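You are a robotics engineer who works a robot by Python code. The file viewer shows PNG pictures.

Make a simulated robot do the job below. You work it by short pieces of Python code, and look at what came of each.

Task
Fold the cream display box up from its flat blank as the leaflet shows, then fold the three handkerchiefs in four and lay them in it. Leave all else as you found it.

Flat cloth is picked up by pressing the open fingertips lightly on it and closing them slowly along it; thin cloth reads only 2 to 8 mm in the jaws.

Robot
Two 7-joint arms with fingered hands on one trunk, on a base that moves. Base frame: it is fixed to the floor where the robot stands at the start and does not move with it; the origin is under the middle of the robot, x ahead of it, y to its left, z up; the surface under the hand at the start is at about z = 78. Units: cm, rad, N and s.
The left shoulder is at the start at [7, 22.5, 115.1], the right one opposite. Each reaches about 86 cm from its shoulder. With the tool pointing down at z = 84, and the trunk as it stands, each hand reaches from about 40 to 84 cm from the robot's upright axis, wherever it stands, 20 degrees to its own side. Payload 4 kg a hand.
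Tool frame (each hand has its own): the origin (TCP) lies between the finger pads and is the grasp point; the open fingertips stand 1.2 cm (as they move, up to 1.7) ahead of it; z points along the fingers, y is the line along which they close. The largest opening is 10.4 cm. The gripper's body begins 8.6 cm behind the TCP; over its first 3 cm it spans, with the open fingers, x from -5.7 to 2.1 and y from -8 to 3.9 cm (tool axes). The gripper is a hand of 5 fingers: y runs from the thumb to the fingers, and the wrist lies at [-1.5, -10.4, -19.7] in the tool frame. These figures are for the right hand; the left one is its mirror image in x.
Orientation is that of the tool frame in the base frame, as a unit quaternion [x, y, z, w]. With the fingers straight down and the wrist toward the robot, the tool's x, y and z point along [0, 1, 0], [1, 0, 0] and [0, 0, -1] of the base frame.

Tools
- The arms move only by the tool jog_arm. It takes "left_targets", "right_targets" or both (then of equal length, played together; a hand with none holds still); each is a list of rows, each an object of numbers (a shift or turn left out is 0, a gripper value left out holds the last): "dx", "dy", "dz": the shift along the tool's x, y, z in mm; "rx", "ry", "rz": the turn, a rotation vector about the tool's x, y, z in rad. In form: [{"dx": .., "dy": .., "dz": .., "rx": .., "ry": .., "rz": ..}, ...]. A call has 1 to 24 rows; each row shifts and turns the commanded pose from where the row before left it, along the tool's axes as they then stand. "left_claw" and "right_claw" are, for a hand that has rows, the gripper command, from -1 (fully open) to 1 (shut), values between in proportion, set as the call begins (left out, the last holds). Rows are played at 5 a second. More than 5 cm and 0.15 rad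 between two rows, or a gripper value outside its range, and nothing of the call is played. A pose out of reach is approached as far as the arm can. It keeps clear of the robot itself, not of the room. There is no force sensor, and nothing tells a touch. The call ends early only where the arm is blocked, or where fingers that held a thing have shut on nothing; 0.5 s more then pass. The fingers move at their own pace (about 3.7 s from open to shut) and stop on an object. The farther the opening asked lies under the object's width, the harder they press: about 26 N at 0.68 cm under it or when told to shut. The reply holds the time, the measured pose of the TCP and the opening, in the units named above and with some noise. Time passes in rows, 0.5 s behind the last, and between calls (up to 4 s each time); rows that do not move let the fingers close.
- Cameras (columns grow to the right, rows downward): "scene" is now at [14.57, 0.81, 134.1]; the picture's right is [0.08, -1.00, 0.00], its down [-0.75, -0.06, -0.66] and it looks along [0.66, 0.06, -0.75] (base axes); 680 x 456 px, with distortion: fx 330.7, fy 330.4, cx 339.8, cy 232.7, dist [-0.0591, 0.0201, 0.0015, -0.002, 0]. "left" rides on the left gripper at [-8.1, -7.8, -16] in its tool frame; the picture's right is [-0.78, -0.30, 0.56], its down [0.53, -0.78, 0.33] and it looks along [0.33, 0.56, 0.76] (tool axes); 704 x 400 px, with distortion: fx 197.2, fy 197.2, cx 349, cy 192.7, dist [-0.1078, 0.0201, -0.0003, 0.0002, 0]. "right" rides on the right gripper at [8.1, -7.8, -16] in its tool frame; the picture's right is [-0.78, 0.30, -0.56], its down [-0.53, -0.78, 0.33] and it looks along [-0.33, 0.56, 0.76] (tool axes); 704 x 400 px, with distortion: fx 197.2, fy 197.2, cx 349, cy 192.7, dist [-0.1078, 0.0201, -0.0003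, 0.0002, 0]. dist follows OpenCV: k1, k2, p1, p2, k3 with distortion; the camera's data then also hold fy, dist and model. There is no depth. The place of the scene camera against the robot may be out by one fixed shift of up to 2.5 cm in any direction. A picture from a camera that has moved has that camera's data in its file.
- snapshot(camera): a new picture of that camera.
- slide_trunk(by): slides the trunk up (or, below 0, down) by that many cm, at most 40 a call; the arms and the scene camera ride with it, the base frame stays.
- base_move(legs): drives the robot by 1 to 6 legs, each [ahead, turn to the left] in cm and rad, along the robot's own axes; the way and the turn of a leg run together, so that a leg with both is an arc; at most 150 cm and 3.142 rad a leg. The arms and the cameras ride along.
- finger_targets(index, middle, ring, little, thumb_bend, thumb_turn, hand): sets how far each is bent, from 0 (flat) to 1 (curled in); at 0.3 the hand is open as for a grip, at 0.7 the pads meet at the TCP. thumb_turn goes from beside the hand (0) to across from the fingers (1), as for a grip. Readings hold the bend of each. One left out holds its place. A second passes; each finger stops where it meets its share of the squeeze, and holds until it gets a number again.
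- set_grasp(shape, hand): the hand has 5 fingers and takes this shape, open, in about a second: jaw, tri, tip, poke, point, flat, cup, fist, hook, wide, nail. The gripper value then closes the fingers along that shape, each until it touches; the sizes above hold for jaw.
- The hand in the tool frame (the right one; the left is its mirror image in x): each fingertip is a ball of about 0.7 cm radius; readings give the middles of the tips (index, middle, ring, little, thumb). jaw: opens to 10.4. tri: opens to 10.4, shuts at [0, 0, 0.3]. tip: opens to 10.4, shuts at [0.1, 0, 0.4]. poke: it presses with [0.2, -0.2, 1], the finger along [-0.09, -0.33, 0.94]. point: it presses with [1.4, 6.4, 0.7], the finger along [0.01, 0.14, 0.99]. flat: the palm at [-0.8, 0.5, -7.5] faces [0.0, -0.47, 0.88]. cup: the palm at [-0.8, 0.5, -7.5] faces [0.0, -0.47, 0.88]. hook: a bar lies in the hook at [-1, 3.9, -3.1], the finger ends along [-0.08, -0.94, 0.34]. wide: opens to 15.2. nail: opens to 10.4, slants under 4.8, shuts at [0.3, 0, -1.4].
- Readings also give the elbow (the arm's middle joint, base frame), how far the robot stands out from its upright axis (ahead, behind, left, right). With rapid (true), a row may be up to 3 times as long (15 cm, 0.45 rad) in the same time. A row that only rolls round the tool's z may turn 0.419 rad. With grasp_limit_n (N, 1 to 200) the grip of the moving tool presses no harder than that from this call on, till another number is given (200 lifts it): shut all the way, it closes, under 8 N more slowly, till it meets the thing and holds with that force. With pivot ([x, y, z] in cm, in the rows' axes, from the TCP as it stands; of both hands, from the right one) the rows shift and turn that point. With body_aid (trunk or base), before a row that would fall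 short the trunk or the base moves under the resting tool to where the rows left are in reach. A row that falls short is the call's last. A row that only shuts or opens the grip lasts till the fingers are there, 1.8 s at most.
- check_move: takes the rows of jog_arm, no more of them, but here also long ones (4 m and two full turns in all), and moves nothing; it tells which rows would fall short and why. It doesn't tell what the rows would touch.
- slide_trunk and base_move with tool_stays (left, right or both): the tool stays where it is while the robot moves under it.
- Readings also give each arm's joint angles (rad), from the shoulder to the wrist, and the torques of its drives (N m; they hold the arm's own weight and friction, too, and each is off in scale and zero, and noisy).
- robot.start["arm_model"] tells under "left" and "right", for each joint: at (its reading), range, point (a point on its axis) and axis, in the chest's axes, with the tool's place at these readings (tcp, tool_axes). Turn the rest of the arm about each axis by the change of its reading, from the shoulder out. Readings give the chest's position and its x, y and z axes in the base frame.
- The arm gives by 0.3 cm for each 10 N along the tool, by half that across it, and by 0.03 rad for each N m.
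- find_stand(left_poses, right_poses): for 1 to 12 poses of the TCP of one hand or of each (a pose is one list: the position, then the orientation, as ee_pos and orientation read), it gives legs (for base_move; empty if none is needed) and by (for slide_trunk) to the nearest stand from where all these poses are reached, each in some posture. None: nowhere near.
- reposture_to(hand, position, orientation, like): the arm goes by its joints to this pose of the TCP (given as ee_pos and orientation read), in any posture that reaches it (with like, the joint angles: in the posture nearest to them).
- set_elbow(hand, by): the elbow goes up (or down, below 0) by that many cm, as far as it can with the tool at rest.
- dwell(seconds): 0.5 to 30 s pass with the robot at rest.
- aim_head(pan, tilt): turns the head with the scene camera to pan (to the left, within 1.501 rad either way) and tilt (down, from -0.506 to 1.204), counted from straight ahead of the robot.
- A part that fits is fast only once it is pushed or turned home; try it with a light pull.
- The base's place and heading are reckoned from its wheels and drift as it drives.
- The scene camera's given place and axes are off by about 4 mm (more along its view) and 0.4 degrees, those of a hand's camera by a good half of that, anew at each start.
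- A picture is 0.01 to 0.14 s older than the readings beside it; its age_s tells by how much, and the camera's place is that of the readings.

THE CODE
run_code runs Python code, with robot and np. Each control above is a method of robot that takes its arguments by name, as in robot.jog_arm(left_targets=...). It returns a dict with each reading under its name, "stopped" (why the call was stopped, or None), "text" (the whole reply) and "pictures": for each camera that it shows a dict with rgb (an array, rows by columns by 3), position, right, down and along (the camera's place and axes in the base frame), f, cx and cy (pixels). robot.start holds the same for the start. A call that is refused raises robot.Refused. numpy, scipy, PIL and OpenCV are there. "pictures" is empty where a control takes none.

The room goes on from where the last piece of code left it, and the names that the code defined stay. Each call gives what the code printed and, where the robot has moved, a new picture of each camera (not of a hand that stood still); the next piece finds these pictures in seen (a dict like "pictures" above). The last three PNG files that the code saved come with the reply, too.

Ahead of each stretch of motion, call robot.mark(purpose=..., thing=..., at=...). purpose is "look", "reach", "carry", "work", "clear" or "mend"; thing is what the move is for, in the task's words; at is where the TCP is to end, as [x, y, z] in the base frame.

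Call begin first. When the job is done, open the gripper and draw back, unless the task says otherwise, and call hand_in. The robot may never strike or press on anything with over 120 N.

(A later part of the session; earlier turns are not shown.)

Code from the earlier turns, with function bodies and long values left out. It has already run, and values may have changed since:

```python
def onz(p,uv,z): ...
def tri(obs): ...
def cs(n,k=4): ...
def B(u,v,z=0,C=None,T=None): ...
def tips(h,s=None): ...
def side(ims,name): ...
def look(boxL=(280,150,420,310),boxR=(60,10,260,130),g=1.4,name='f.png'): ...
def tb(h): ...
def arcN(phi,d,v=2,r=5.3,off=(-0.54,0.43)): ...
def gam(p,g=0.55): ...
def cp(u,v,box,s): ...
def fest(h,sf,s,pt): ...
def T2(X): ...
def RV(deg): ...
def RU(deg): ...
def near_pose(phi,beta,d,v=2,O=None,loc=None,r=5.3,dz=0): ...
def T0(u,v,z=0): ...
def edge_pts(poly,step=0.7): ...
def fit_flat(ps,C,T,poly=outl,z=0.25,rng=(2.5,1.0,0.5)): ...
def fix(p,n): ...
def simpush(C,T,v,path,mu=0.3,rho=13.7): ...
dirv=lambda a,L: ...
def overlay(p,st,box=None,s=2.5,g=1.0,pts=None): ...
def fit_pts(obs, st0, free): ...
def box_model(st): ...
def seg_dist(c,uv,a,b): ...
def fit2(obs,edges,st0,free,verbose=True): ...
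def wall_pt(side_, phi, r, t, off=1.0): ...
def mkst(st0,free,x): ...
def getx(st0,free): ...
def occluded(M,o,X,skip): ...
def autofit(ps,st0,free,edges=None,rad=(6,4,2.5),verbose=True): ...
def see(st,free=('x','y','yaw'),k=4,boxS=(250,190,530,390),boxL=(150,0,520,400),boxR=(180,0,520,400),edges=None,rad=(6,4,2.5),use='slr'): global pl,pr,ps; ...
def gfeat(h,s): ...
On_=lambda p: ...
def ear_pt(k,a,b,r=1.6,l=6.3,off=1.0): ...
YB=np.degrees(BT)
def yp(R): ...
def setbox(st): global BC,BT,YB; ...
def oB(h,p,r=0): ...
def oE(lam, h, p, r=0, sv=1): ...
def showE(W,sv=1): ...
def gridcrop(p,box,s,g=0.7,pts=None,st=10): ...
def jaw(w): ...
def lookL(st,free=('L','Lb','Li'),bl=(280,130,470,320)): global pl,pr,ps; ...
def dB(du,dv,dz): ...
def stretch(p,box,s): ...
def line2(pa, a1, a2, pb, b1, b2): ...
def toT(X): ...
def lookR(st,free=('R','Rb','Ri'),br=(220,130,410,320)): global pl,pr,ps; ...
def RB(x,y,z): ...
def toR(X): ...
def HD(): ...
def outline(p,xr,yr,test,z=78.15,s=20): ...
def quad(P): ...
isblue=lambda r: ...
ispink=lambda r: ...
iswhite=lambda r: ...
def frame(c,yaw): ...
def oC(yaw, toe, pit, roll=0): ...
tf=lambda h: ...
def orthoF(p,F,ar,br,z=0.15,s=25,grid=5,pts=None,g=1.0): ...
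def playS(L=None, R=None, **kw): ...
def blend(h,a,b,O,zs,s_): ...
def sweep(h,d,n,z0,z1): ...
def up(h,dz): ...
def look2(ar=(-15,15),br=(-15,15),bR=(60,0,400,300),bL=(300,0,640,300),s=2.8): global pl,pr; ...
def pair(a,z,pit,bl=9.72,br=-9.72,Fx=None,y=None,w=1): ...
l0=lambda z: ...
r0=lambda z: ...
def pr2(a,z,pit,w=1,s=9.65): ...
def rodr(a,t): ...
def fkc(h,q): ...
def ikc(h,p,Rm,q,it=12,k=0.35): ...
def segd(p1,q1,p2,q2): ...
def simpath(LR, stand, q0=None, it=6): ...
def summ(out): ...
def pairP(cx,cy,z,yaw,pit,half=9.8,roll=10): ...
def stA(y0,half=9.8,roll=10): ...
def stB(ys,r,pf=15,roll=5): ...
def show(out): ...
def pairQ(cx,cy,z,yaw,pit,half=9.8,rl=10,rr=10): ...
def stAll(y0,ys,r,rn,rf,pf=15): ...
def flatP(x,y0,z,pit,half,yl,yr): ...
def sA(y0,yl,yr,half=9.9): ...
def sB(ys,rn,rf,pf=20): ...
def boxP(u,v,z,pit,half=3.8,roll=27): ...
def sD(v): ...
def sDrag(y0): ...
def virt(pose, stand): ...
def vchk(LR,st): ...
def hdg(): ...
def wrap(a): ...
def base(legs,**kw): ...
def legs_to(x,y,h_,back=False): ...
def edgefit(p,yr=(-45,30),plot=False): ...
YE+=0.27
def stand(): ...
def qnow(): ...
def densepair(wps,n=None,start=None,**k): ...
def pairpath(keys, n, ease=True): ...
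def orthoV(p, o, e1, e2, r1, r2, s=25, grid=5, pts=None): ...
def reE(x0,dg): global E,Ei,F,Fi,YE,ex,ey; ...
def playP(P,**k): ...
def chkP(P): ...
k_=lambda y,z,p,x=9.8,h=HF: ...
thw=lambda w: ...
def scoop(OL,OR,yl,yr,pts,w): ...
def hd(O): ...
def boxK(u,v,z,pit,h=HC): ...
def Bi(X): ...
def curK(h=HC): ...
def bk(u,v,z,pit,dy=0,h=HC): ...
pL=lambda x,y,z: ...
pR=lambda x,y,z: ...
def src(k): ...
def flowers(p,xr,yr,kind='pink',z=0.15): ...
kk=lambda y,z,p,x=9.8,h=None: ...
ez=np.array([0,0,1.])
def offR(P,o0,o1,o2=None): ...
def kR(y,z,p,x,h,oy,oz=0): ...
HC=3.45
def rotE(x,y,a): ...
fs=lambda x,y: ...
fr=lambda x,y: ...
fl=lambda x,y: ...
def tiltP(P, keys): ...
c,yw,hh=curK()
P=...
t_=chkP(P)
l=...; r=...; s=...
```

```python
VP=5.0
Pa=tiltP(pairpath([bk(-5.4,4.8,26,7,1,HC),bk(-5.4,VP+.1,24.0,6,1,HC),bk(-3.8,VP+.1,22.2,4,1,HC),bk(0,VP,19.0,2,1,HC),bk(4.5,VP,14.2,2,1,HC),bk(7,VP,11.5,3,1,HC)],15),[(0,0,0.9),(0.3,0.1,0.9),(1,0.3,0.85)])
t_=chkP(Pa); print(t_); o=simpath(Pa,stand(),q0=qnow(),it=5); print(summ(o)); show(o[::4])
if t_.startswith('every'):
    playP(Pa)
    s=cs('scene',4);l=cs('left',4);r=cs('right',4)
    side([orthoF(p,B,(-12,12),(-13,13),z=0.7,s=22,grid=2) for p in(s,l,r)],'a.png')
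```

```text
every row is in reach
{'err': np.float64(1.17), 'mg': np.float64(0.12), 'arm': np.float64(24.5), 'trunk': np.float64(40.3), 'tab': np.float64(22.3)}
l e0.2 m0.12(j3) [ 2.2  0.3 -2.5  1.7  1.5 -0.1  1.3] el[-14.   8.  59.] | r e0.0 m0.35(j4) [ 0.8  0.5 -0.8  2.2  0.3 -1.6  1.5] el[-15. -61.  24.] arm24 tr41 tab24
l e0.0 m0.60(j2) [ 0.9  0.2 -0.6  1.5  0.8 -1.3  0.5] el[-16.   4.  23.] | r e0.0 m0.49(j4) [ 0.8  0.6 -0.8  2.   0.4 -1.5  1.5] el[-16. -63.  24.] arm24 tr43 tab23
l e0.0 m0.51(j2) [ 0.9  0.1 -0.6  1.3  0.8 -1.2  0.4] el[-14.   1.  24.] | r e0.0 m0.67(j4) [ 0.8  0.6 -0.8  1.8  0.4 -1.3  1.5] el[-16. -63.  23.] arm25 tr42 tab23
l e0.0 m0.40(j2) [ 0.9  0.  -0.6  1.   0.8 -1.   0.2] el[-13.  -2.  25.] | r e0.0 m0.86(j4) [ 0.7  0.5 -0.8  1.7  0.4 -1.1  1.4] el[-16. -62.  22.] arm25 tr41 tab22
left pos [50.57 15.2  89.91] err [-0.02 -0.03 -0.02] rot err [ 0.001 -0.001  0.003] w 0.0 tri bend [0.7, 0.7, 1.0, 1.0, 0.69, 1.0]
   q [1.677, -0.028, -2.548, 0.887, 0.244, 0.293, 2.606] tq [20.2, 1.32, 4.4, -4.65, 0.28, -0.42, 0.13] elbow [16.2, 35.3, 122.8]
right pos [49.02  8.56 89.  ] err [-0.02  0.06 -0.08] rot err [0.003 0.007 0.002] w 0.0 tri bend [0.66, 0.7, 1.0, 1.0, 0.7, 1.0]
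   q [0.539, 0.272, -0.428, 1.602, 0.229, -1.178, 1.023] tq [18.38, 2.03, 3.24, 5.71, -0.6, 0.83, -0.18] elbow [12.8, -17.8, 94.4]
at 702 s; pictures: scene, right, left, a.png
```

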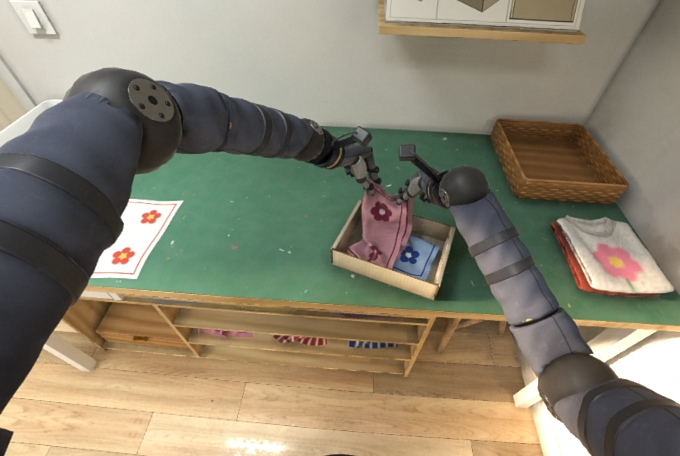

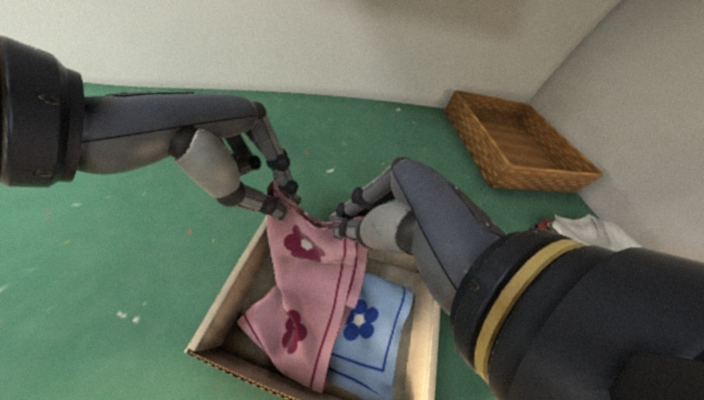

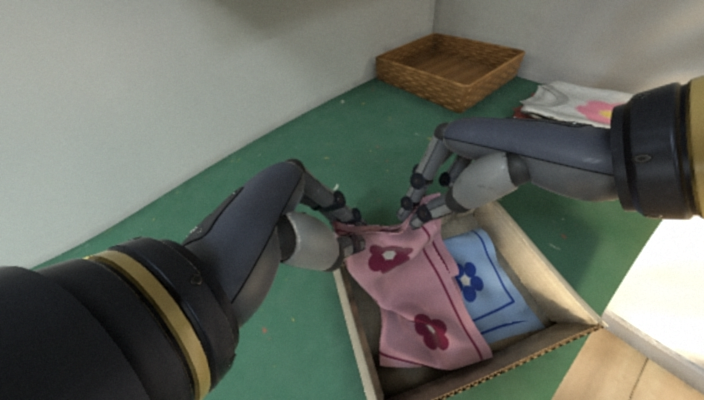

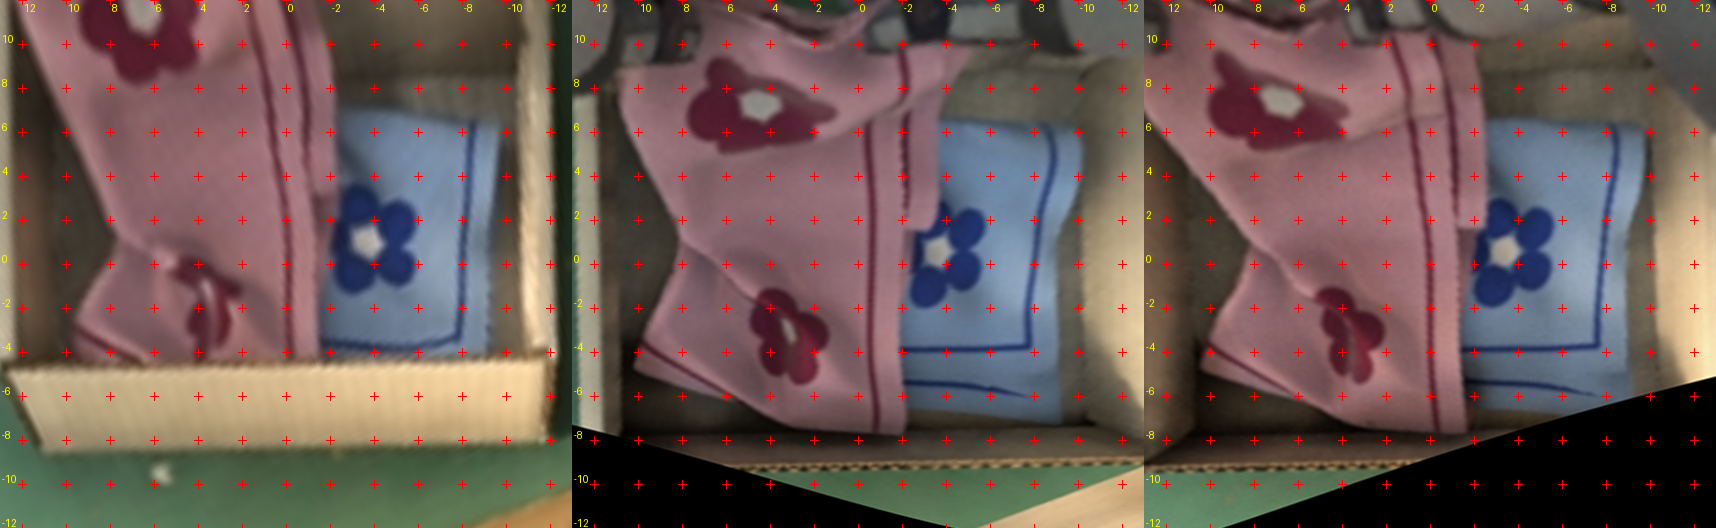

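```python
side([gridcrop(r,(220,180,400,400),4.6,0.7,st=10),gridcrop(l,(330,190,520,400),4.6,0.7,st=10)],'b.png')
gridcrop(s,(325,170,460,300),8,0.8,st=10).save('a.png')
```

```text
at 702 s; pictures: b.png, a.png
```

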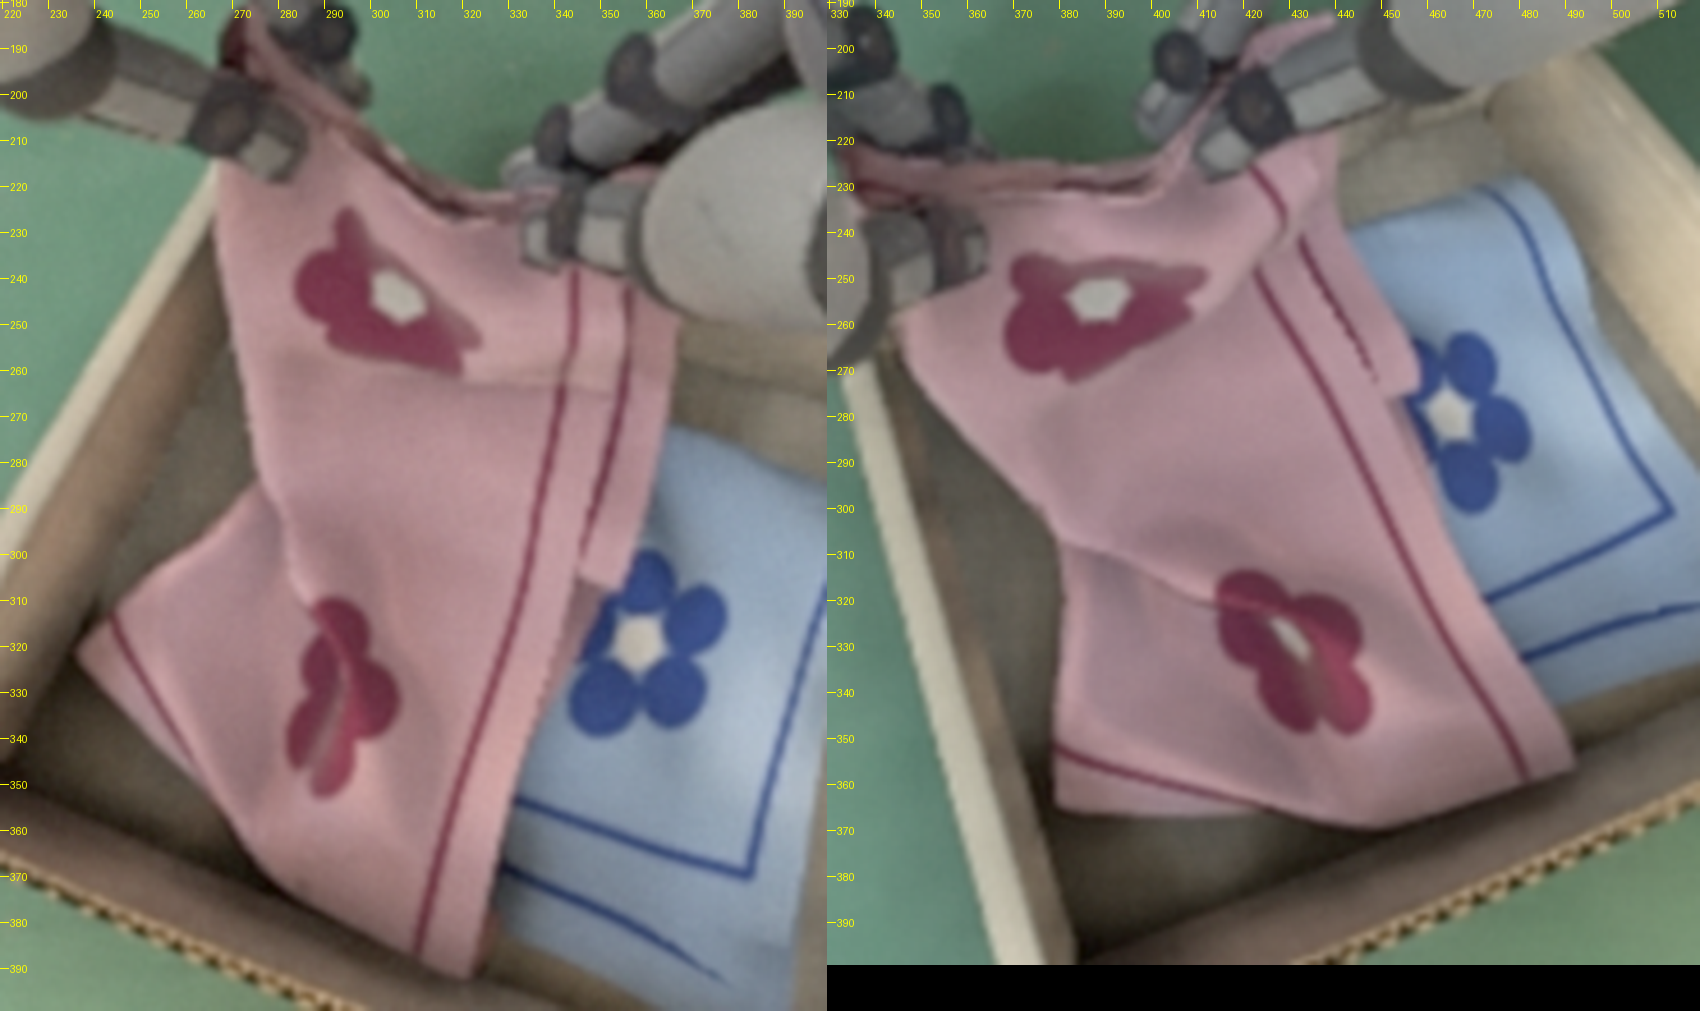

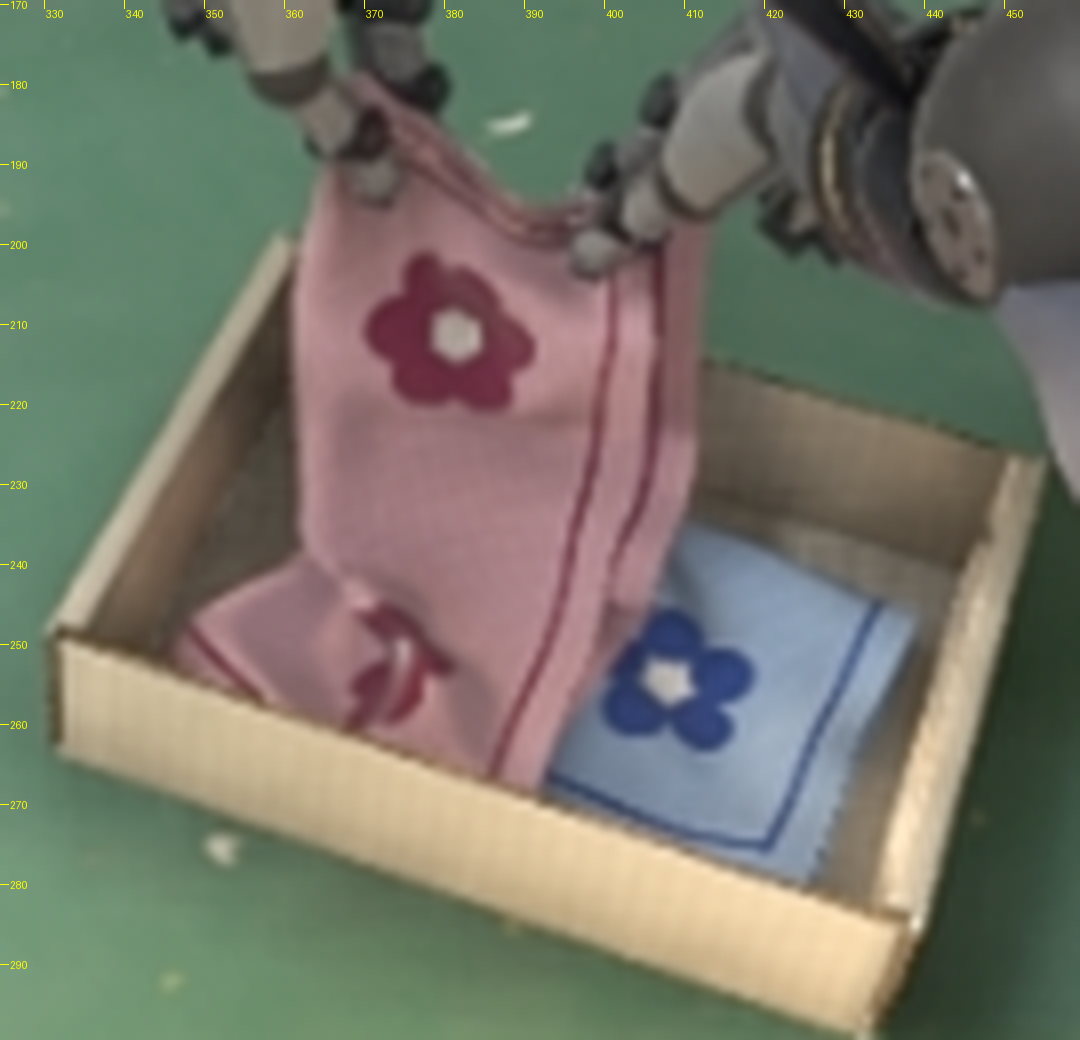

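```python
H2=3.7
P=tiltP(pairpath([bk(7,VP,11.5,3,1,HC),bk(6.5,VP,17.5,3,1,3.55),bk(3,VP,23,3,1,3.65),bk(-2.5,VP,26.2,4,1,H2),bk(-5.6,VP,26.4,5,1,H2)],12),[(0,0.3,0.85),(1,0,0.9)])
t_=chkP(P); print(t_)
if t_.startswith('every'):
    robot.mark(purpose='mend',thing='pink handkerchief',at=[float(x) for x in P[-1][1][0]])
    playP(P)
    cs('scene',4);s=cs('scene',4);l=cs('left',4);r=cs('right',4)
    side([gridcrop(s,(330,140,430,290),5.6,0.9,st=10),gridcrop(r,(255,180,385,315),4.6,0.9,st=10),gridcrop(l,(325,170,460,305),4.4,0.9,st=10)],'b.png')
    side([orthoF(p,B,(-12,12),(-13,13),z=3.6,s=22,grid=2) for p in(s,l,r)],'a.png')
```

```text
every row is in reach
left pos [ 38.05  17.92 104.83] err [-0.09 -0.09 -0.02] rot err [-0.003  0.     0.002] w 0.0 tri bend [0.7, 0.7, 1.0, 1.0, 0.69, 1.0]
   q [2.238, 0.276, -2.543, 1.728, 0.267, 0.044, 2.627] tq [16.46, 1.32, 4.15, -5.44, 0.08, -0.71, 0.03] elbow [7.4, 43.5, 139.6]
right pos [ 36.71  10.87 103.99] err [-0.08  0.13  0.04] rot err [-0.001 -0.002 -0.004] w 0.0 tri bend [0.66, 0.7, 1.0, 1.0, 0.7, 1.0]
   q [0.627, 0.237, -0.499, 2.159, 0.169, -1.782, 1.187] tq [15.33, 1.95, 3.32, 2.77, -1.02, 0.2, -0.32] elbow [14.8, -16.0, 95.9]
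at 705 s; pictures: scene, right, left, b.png, a.png
```

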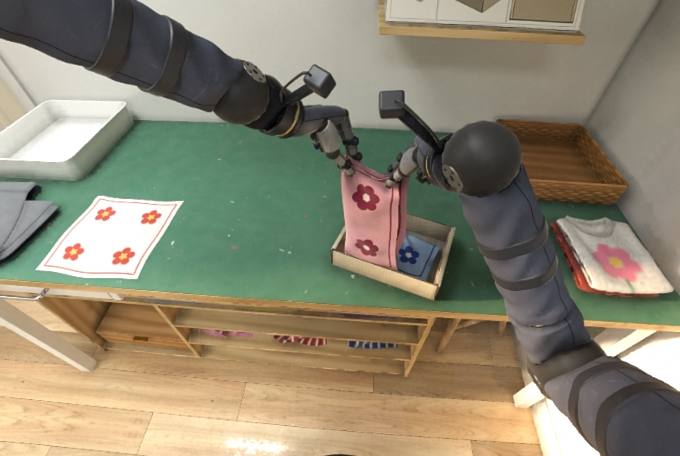

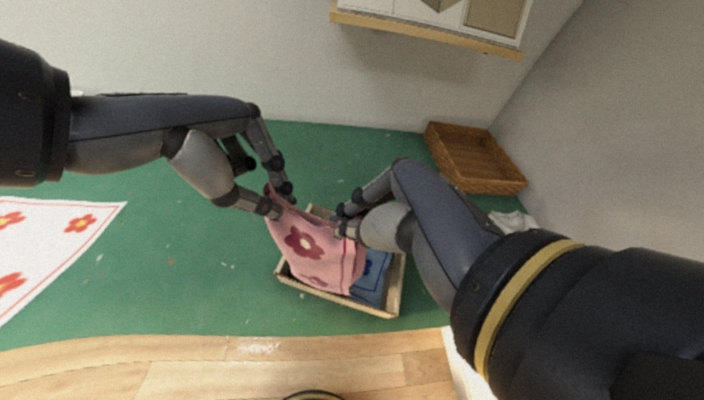

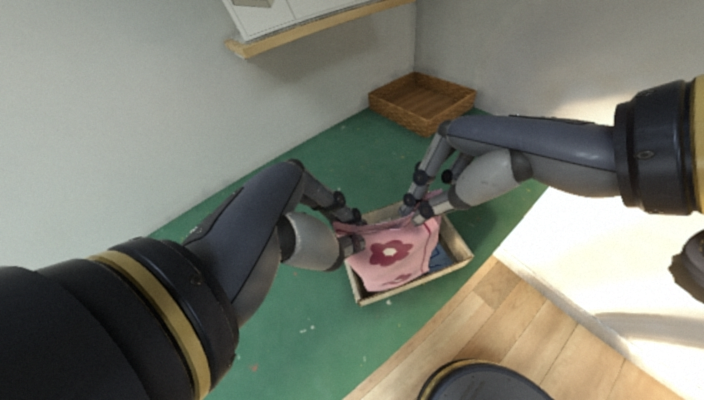

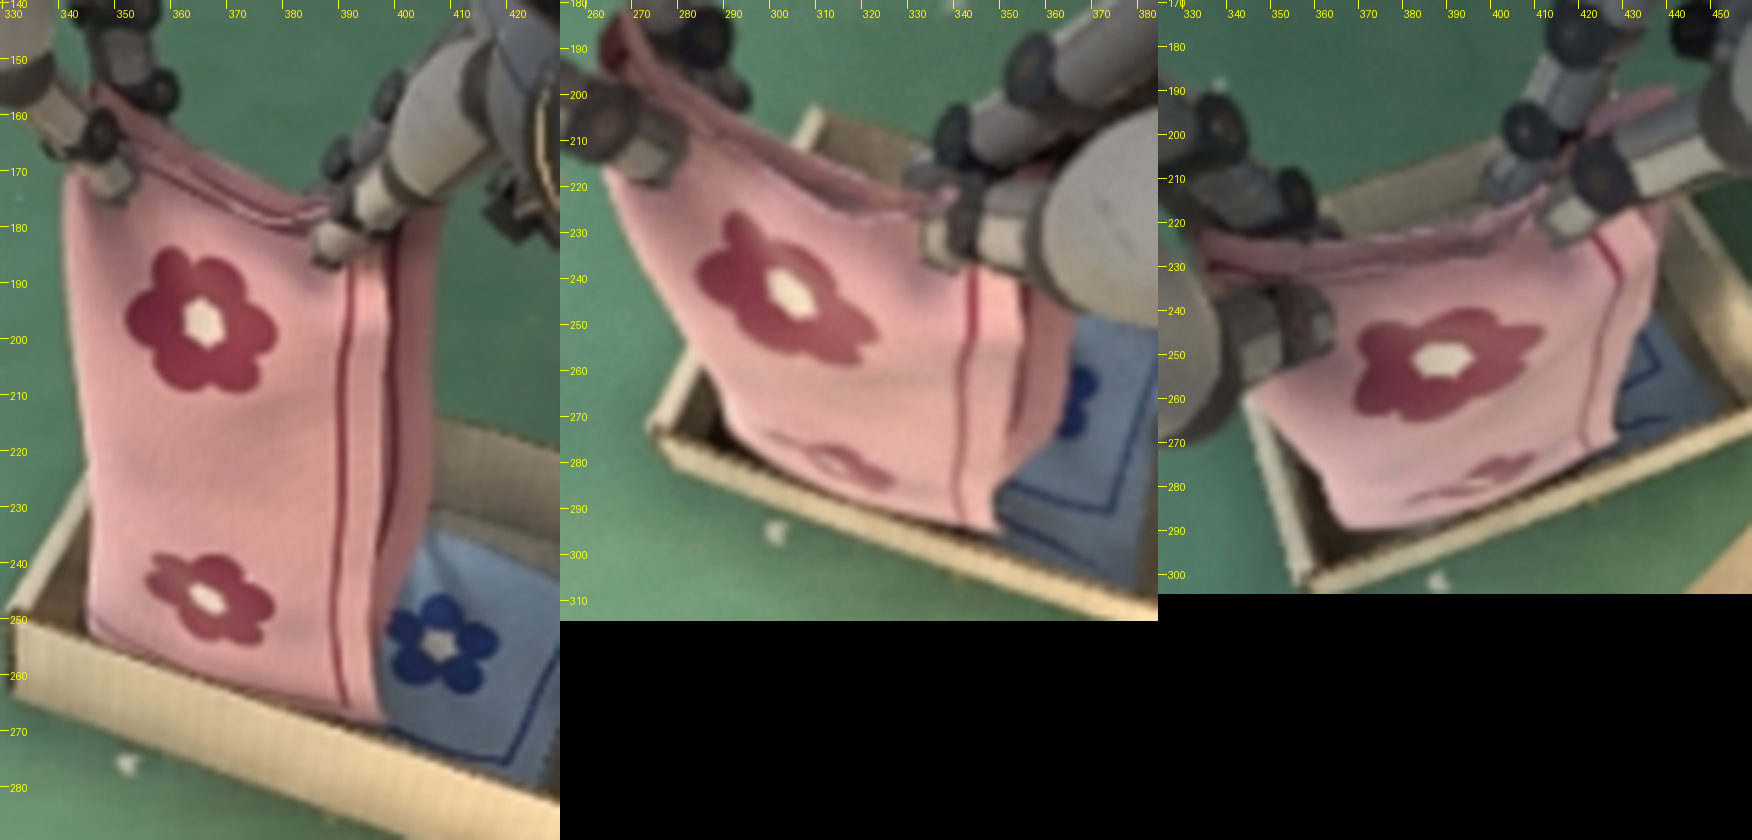

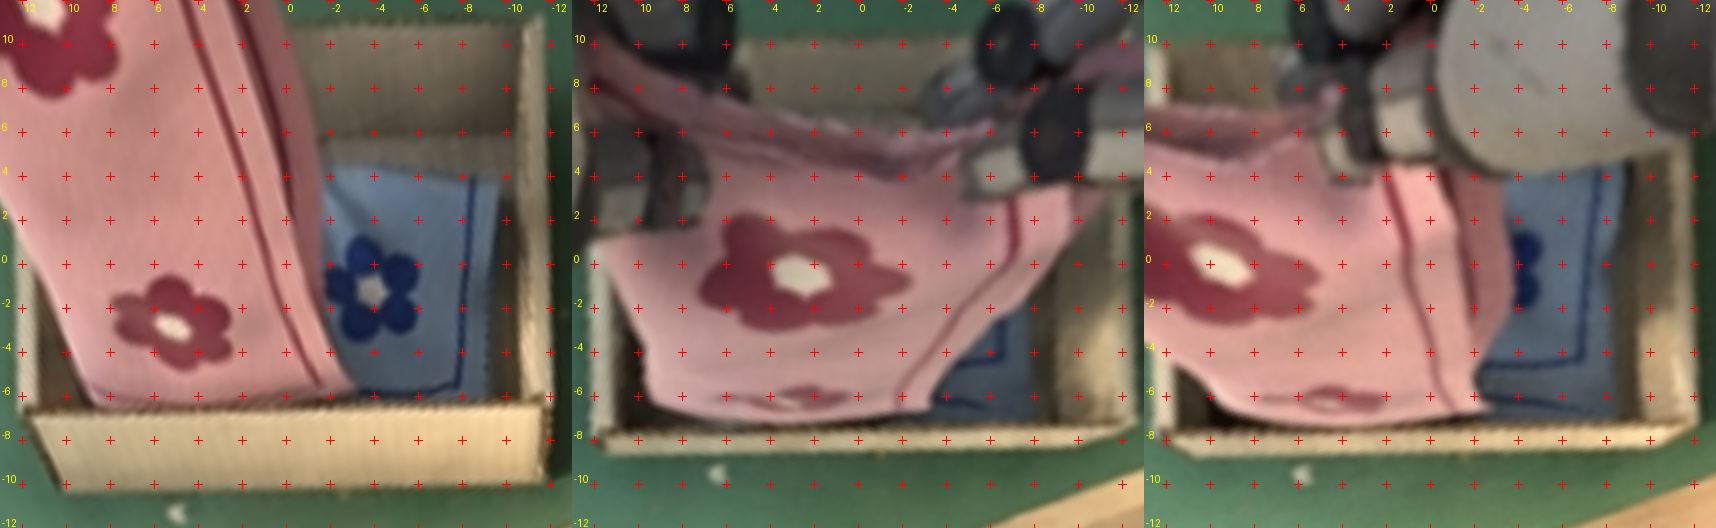

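```python
Pa=tiltP(pairpath([bk(-5.6,VP,26.4,5,1,H2),bk(-5.5,VP+.1,24.7,4,1,H2),bk(-4.5,VP+.1,23.7,2,1,H2),bk(-2.3,VP+.1,22.8,0,1,H2),bk(-0.4,VP+.1,21.7,0,1,H2),bk(2.0,VP,19.8,0,1,H2)],8),[(0,0,0.9),(1,0.2,0.85)])
print([Bi((p[0][0]+p[1][0])/2).round(1)[[0,2]] for p in Pa])
t_=chkP(Pa); print(t_)
if t_.startswith('every'):
    robot.mark(purpose='work',thing='pink handkerchief',at=[float(x) for x in B(8.5,1.3,9.2)])
    playP(Pa)
    s=cs('scene',4);l=cs('left',4);r=cs('right',4)
    side([gridcrop(s,(325,150,445,290),5.4,0.9,st=10),gridcrop(r,(235,180,385,380),3.8,0.8,st=10),gridcrop(l,(325,180,485,380),3.6,0.8,st=10)],'b.png')
    side([orthoF(p,B,(-12,12),(-13,13),z=0.8,s=22,grid=2) for p in(s,l,r)],'a.png')
```

```text
[array([-5.6, 25.7]), array([-5.4, 24.4]), array([-3.9, 23.4]), array([-2.3, 22.8]), array([-0.7, 21.9]), array([ 0.7, 20.9]), array([ 1.6, 20.1]), array([ 2. , 19.8])]
every row is in reach
left pos [45.69 16.4  98.16] err [ 0.01 -0.08 -0.06] rot err [-0.005  0.     0.001] w 0.0 tri bend [0.7, 0.7, 1.0, 1.0, 0.69, 1.0]
   q [1.967, 0.089, -2.546, 1.264, 0.094, 0.255, 2.833] tq [19.46, 3.1, 4.23, -5.18, 0.19, -0.77, 0.05] elbow [13.5, 38.7, 132.2]
right pos [44.09  9.39 97.4 ] err [-0.05  0.15  0.03] rot err [-0.002 -0.001 -0.   ] w 0.0 tri bend [0.66, 0.7, 1.0, 1.0, 0.7, 1.0]
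   q [0.599, 0.267, -0.419, 1.857, 0.264, -1.517, 1.091] tq [16.33, 3.47, 3.4, 4.44, -0.78, 0.57, -0.33] elbow [14.3, -17.3, 95.6]
at 711 s; pictures: scene, right, left, b.png, a.png
```

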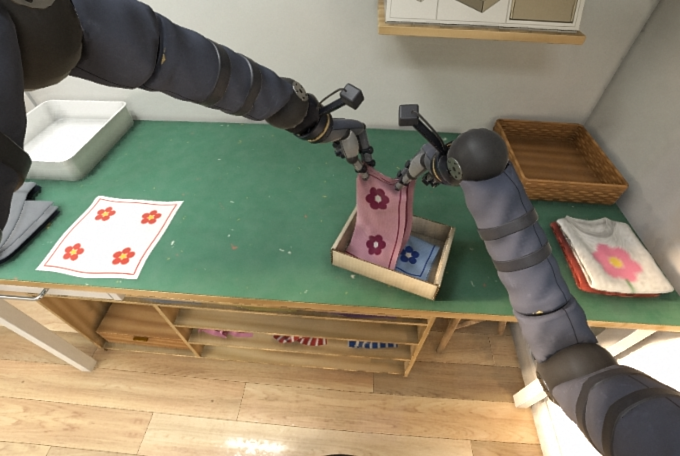

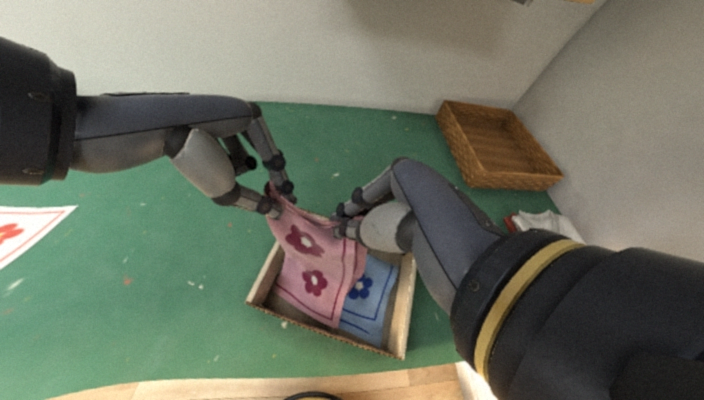

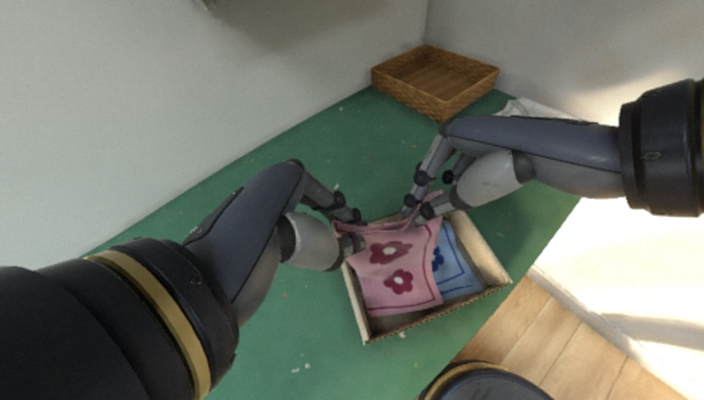

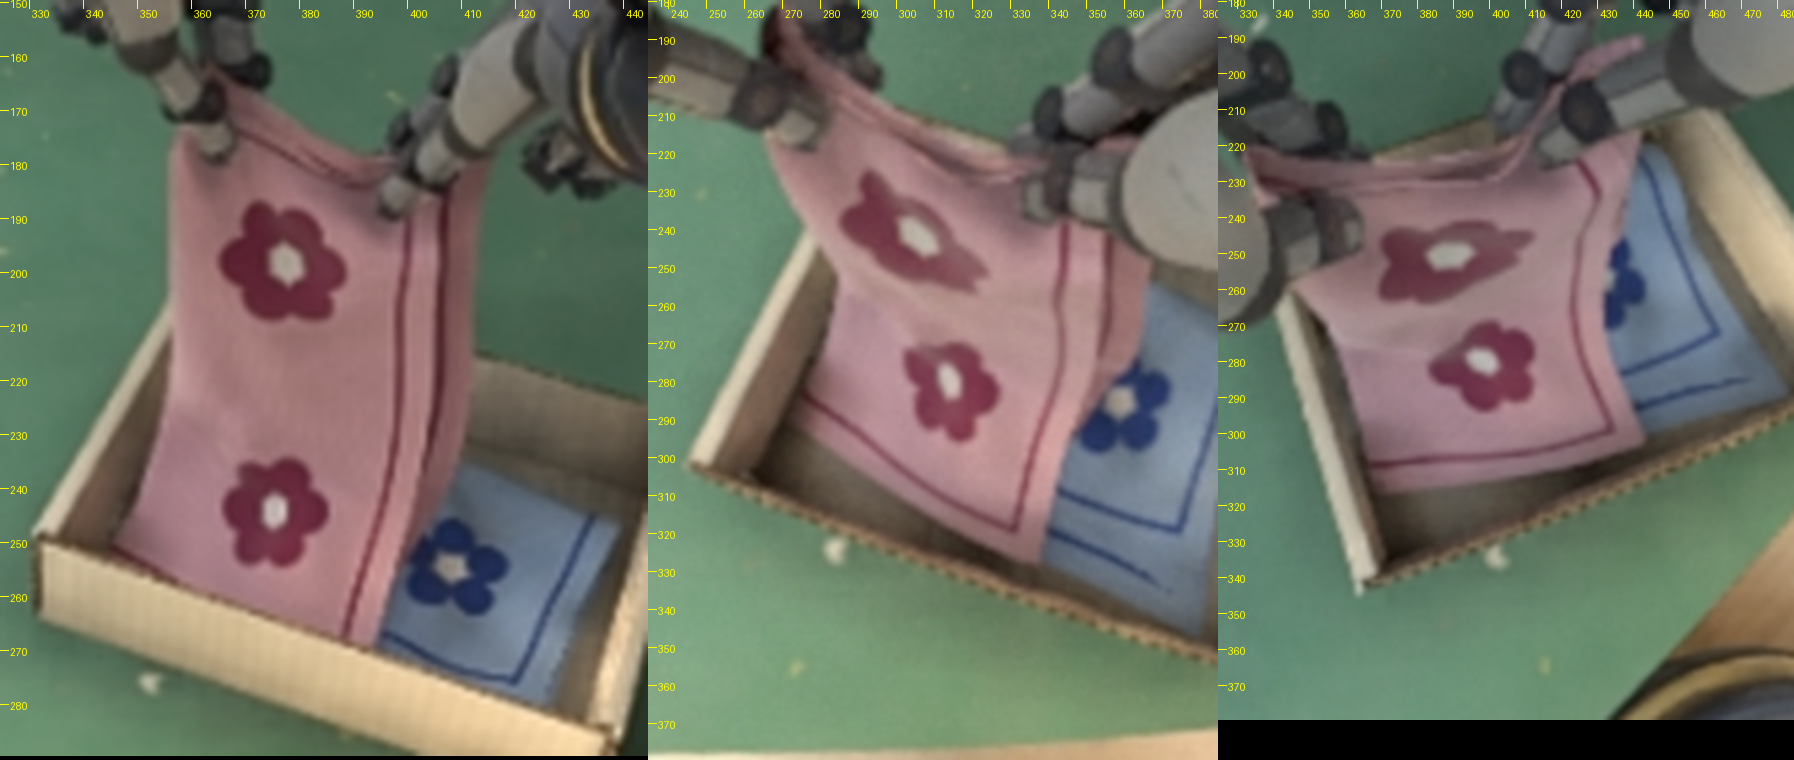

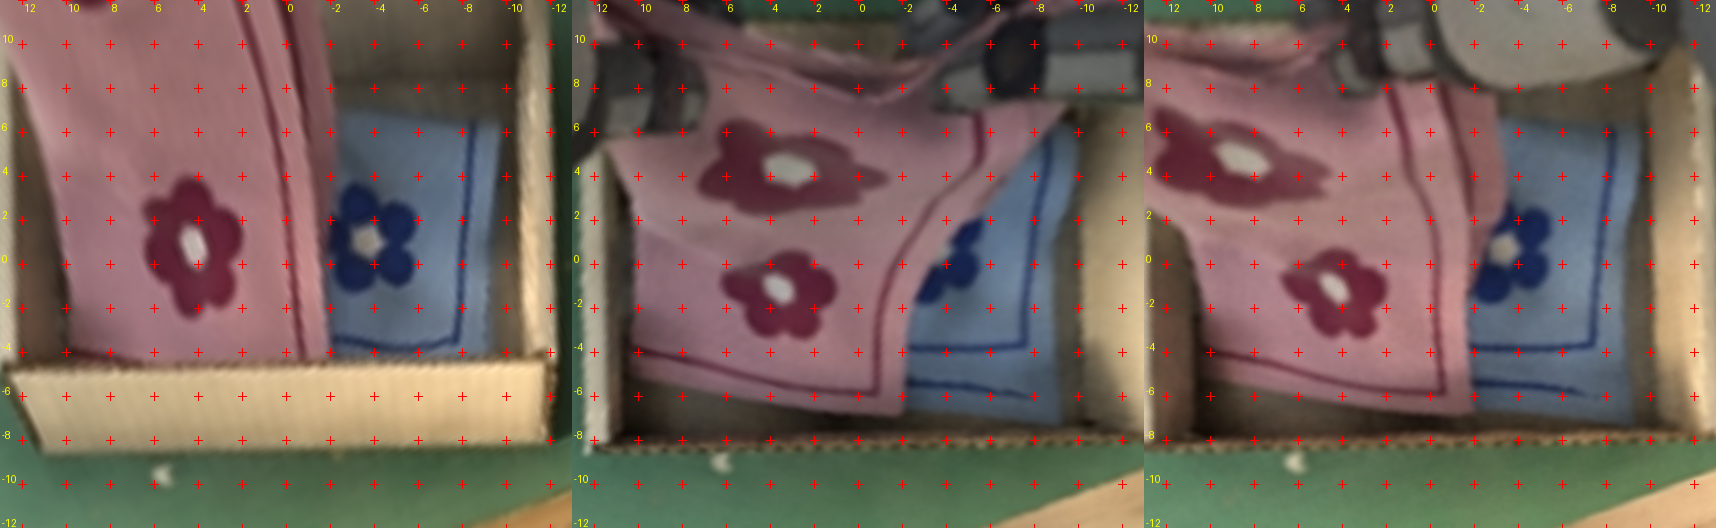

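```python
Pa=tiltP(pairpath([bk(2.0,VP,19.8,0,1,H2),bk(4.5,4.8,16.8,0,0,H2),bk(6.8,4.5,13.2,2,-2,H2),bk(8.3,4.3,10.2,4,-3,H2)],8),[(0,0.2,0.85),(1,0.2,0.3)])
Pb=tiltP(pairpath([bk(8.3,4.3,10.2,4,-3,H2),bk(5.6,4.4,9.6,8,-3,H2),bk(2,4.5,8.1,14,-4,H2),bk(-0.6,4.6,6.2,19,-4,H2),bk(-1.8,4.6,5.1,20,-4,H2)],10),[(0,0.2,0.3),(1,0,-0.2)])
t_=chkP(Pa+Pb); print(t_)
if t_.startswith('every'):
    playP(Pa+Pb)
    print(np.array([Bi(t) for t in tips('left')]).round(1),np.array([Bi(t) for t in tips('right')]).round(1))
    s=cs('scene',4);l=cs('left',4);r=cs('right',4)
    side([gridcrop(s,(325,180,460,300),5,0.9,st=10),gridcrop(r,(200,150,420,390),2.6,0.8,st=20),gridcrop(l,(290,150,510,390),2.6,0.8,st=20)],'b.png')
    side([orthoF(p,B,(-12,12),(-13,13),z=1.2,s=22,grid=2) for p in(s,l,r)],'a.png')
```

```text
every row is in reach
left pos [42.08 16.78 83.01] err [-0.02 -0.01  0.01] rot err [0.002 0.    0.003] w 0.0 tri bend [0.7, 0.7, 1.0, 1.0, 0.69, 1.0]
   q [1.241, 0.436, -1.878, 1.332, -0.323, -0.077, 2.222] tq [17.0, 1.13, 7.26, 0.25, 0.0, -0.38, 0.1] elbow [9.0, 48.3, 110.5]
right pos [40.09  9.8  83.17] err [-0.03  0.14 -0.03] rot err [-0.001  0.002  0.   ] w 0.0 tri bend [0.66, 0.7, 1.0, 1.0, 0.7, 1.0]
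   q [0.154, 0.232, -0.559, 1.824, -0.438, -0.963, 1.337] tq [11.33, 1.29, 2.23, 6.03, -0.98, 0.53, -0.23] elbow [1.4, -18.8, 89.3]
[[-1.5  7.3  5.1]
 [-0.9  8.7  4.3]
 [-3.3 13.7  9.3]
 [-3.1 14.9  9.2]
 [-2.5  8.2  4.4]] [[-1.5  2.2  5.5]
 [-1.4  0.5  4.5]
 [-4.3 -4.2  9.3]
 [-4.5 -5.5  9.1]
 [-2.3  1.3  4.8]]
at 719 s; pictures: scene, right, left, b.png, a.png
```

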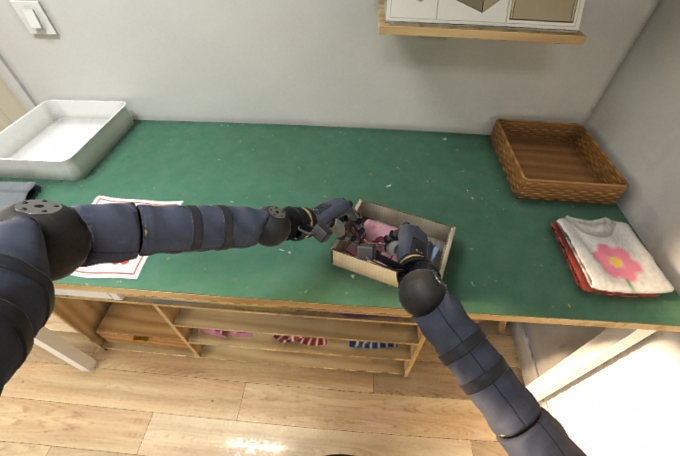

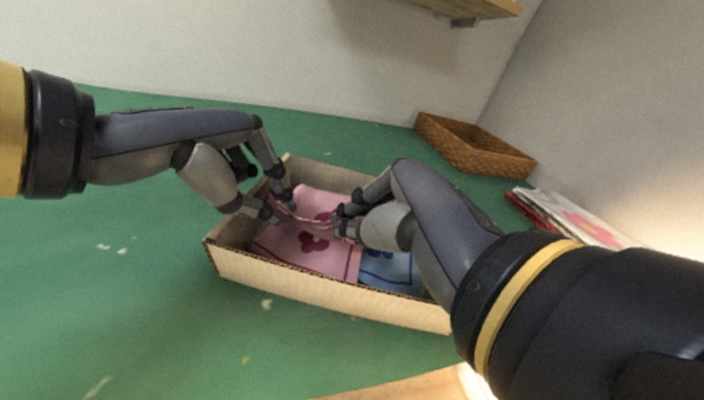

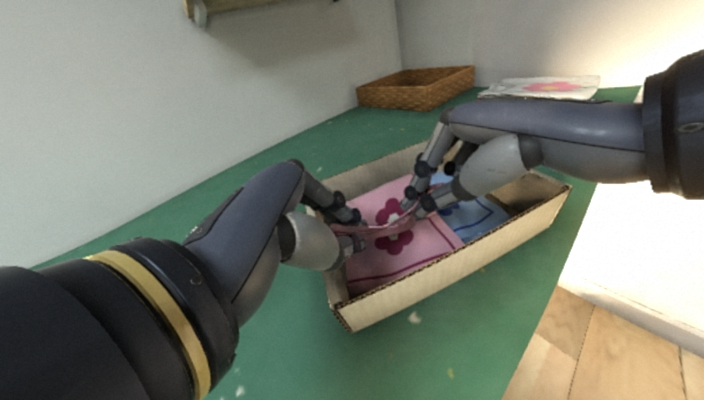

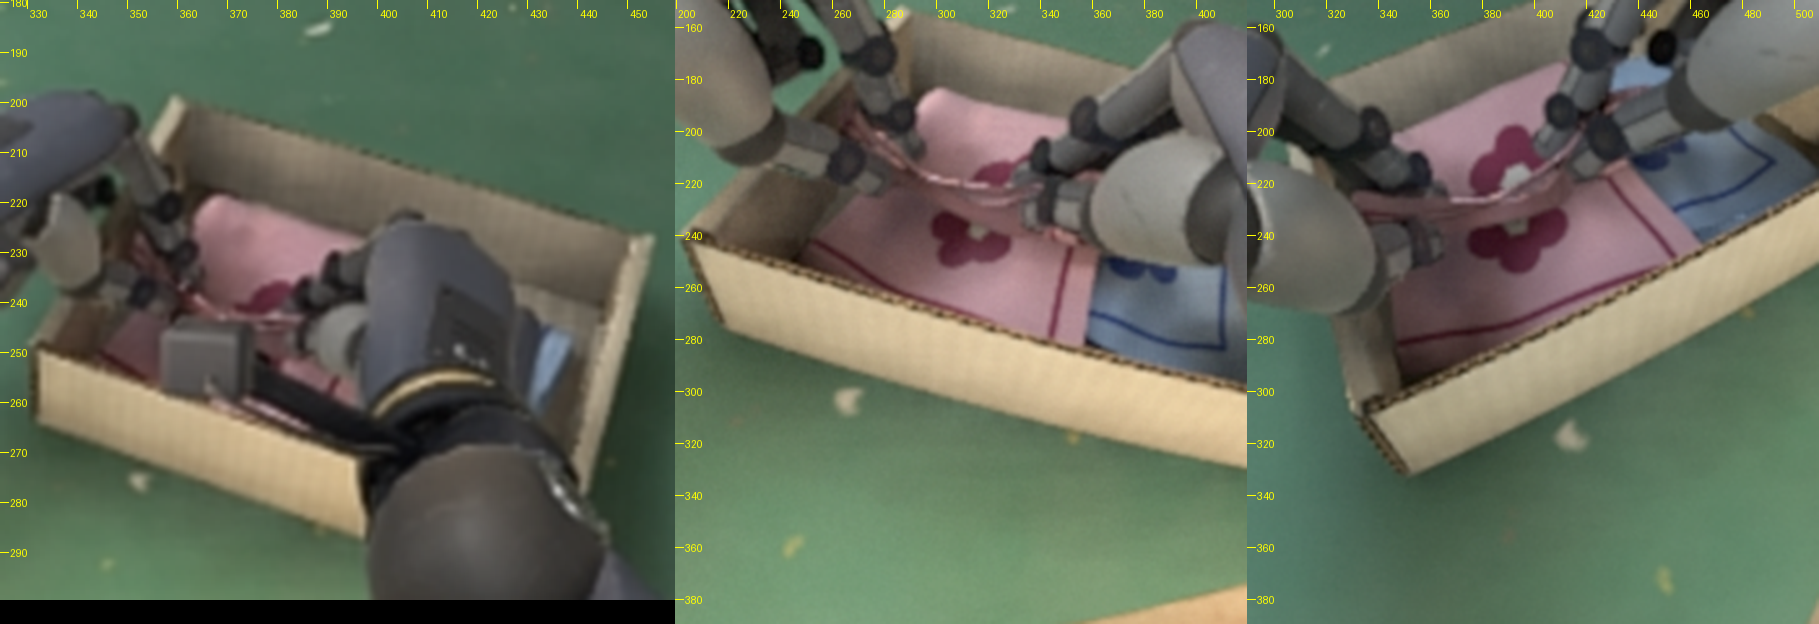

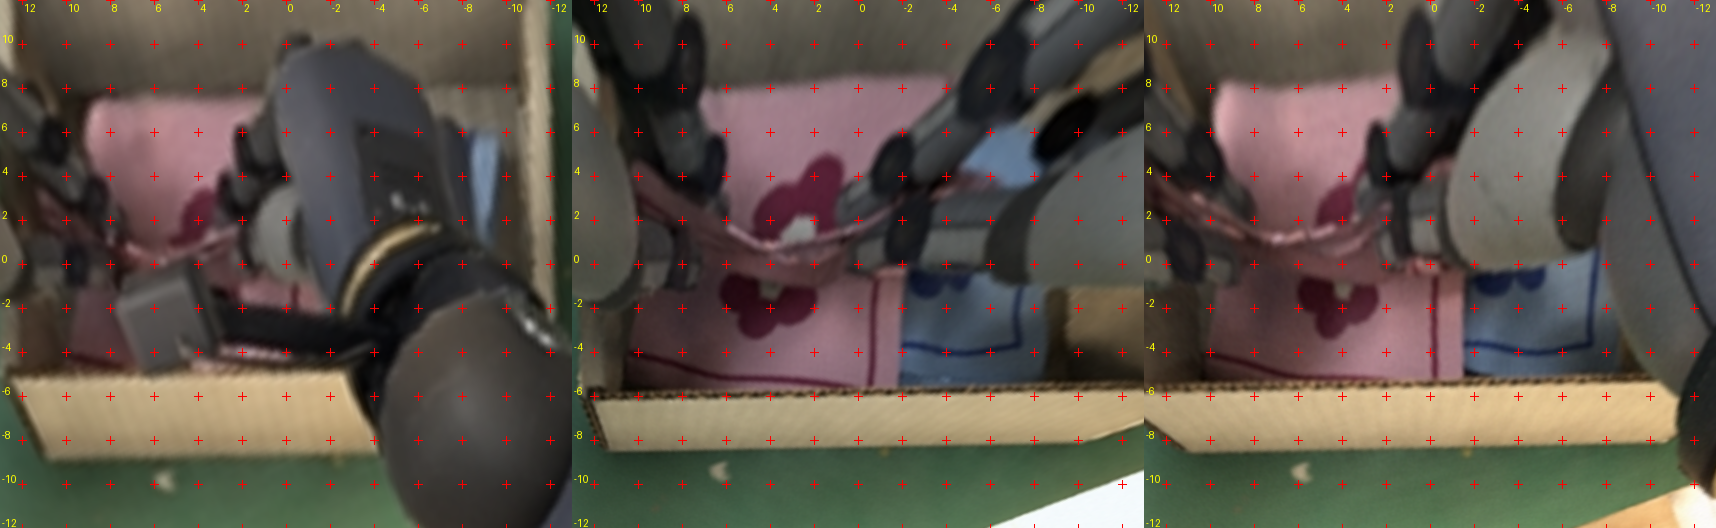

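```python
P5=[pairQ(*bk(-2.2,4.75,5.0,20,-4,H2)),pairQ(*bk(-2.6,4.85,4.9,20,-4,H2))]
P6=[pairQ(*bk(-2.75,4.85,4.9,20,-4,H2)),pairQ(*bk(-2.85,4.85,5.1,19,-4,H2)),pairQ(*bk(-3.0,4.85,5.4,18,-4,H2)),pairQ(*bk(-3.3,4.85,5.8,17,-4,H2+.05)),pairQ(*bk(-3.9,4.85,6.5,17,-4,H2+.1))]
P6+=pairpath([bk(-3.9,4.85,6.5,17,-4,H2+.1),bk(-5.6,4.9,8.6,16,-3,4.2),bk(-7,6,15,8,0,6.5)],6)
t_=chkP(P5+P6); print(t_)
if t_.startswith('every'):
    playP(P5,quiet=True)
    robot.mark(purpose='clear',thing='pink handkerchief',at=[float(x) for x in P6[-1][1][0]])
    playP(P6,lc=1-2.8/5.2,rc=1-2.8/5.2)
    s=cs('scene',4);l=cs('left',4);r=cs('right',4)
    side([orthoF(p,B,(-12,12),(-13,13),z=1.5,s=22,grid=2) for p in(s,l,r)],'a.png')
    side([gridcrop(s,(325,180,460,300),5,0.9,st=10),gridcrop(r,(200,150,420,390),2.6,0.8,st=20),gridcrop(l,(290,150,510,390),2.6,0.8,st=20)],'b.png')
```

```text
every row is in reach
left pos [37.58 22.05 92.99] err [-0.01  0.05 -0.01] rot err [ 0.    -0.004 -0.   ] w 2.89 tri bend [0.59, 0.59, 0.95, 0.96, 0.58, 1.0]
   q [1.833, 0.501, -2.37, 1.684, 0.119, -0.091, 2.334] tq [16.05, -0.35, 6.75, -1.6, -0.06, -0.01, 0.07] elbow [8.6, 50.7, 127.3]
right pos [34.92  9.34 93.05] err [-0.08  0.08  0.05] rot err [-0.001 -0.001  0.001] w 3.0 tri bend [0.59, 0.59, 0.95, 0.96, 0.58, 1.0]
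   q [0.244, 0.241, -0.482, 2.169, -0.065, -1.438, 1.121] tq [12.36, 0.38, 1.47, 5.53, -0.61, 0.81, -0.25] elbow [4.3, -18.6, 90.2]
at 723 s; pictures: scene, right, left, a.png, b.png
```

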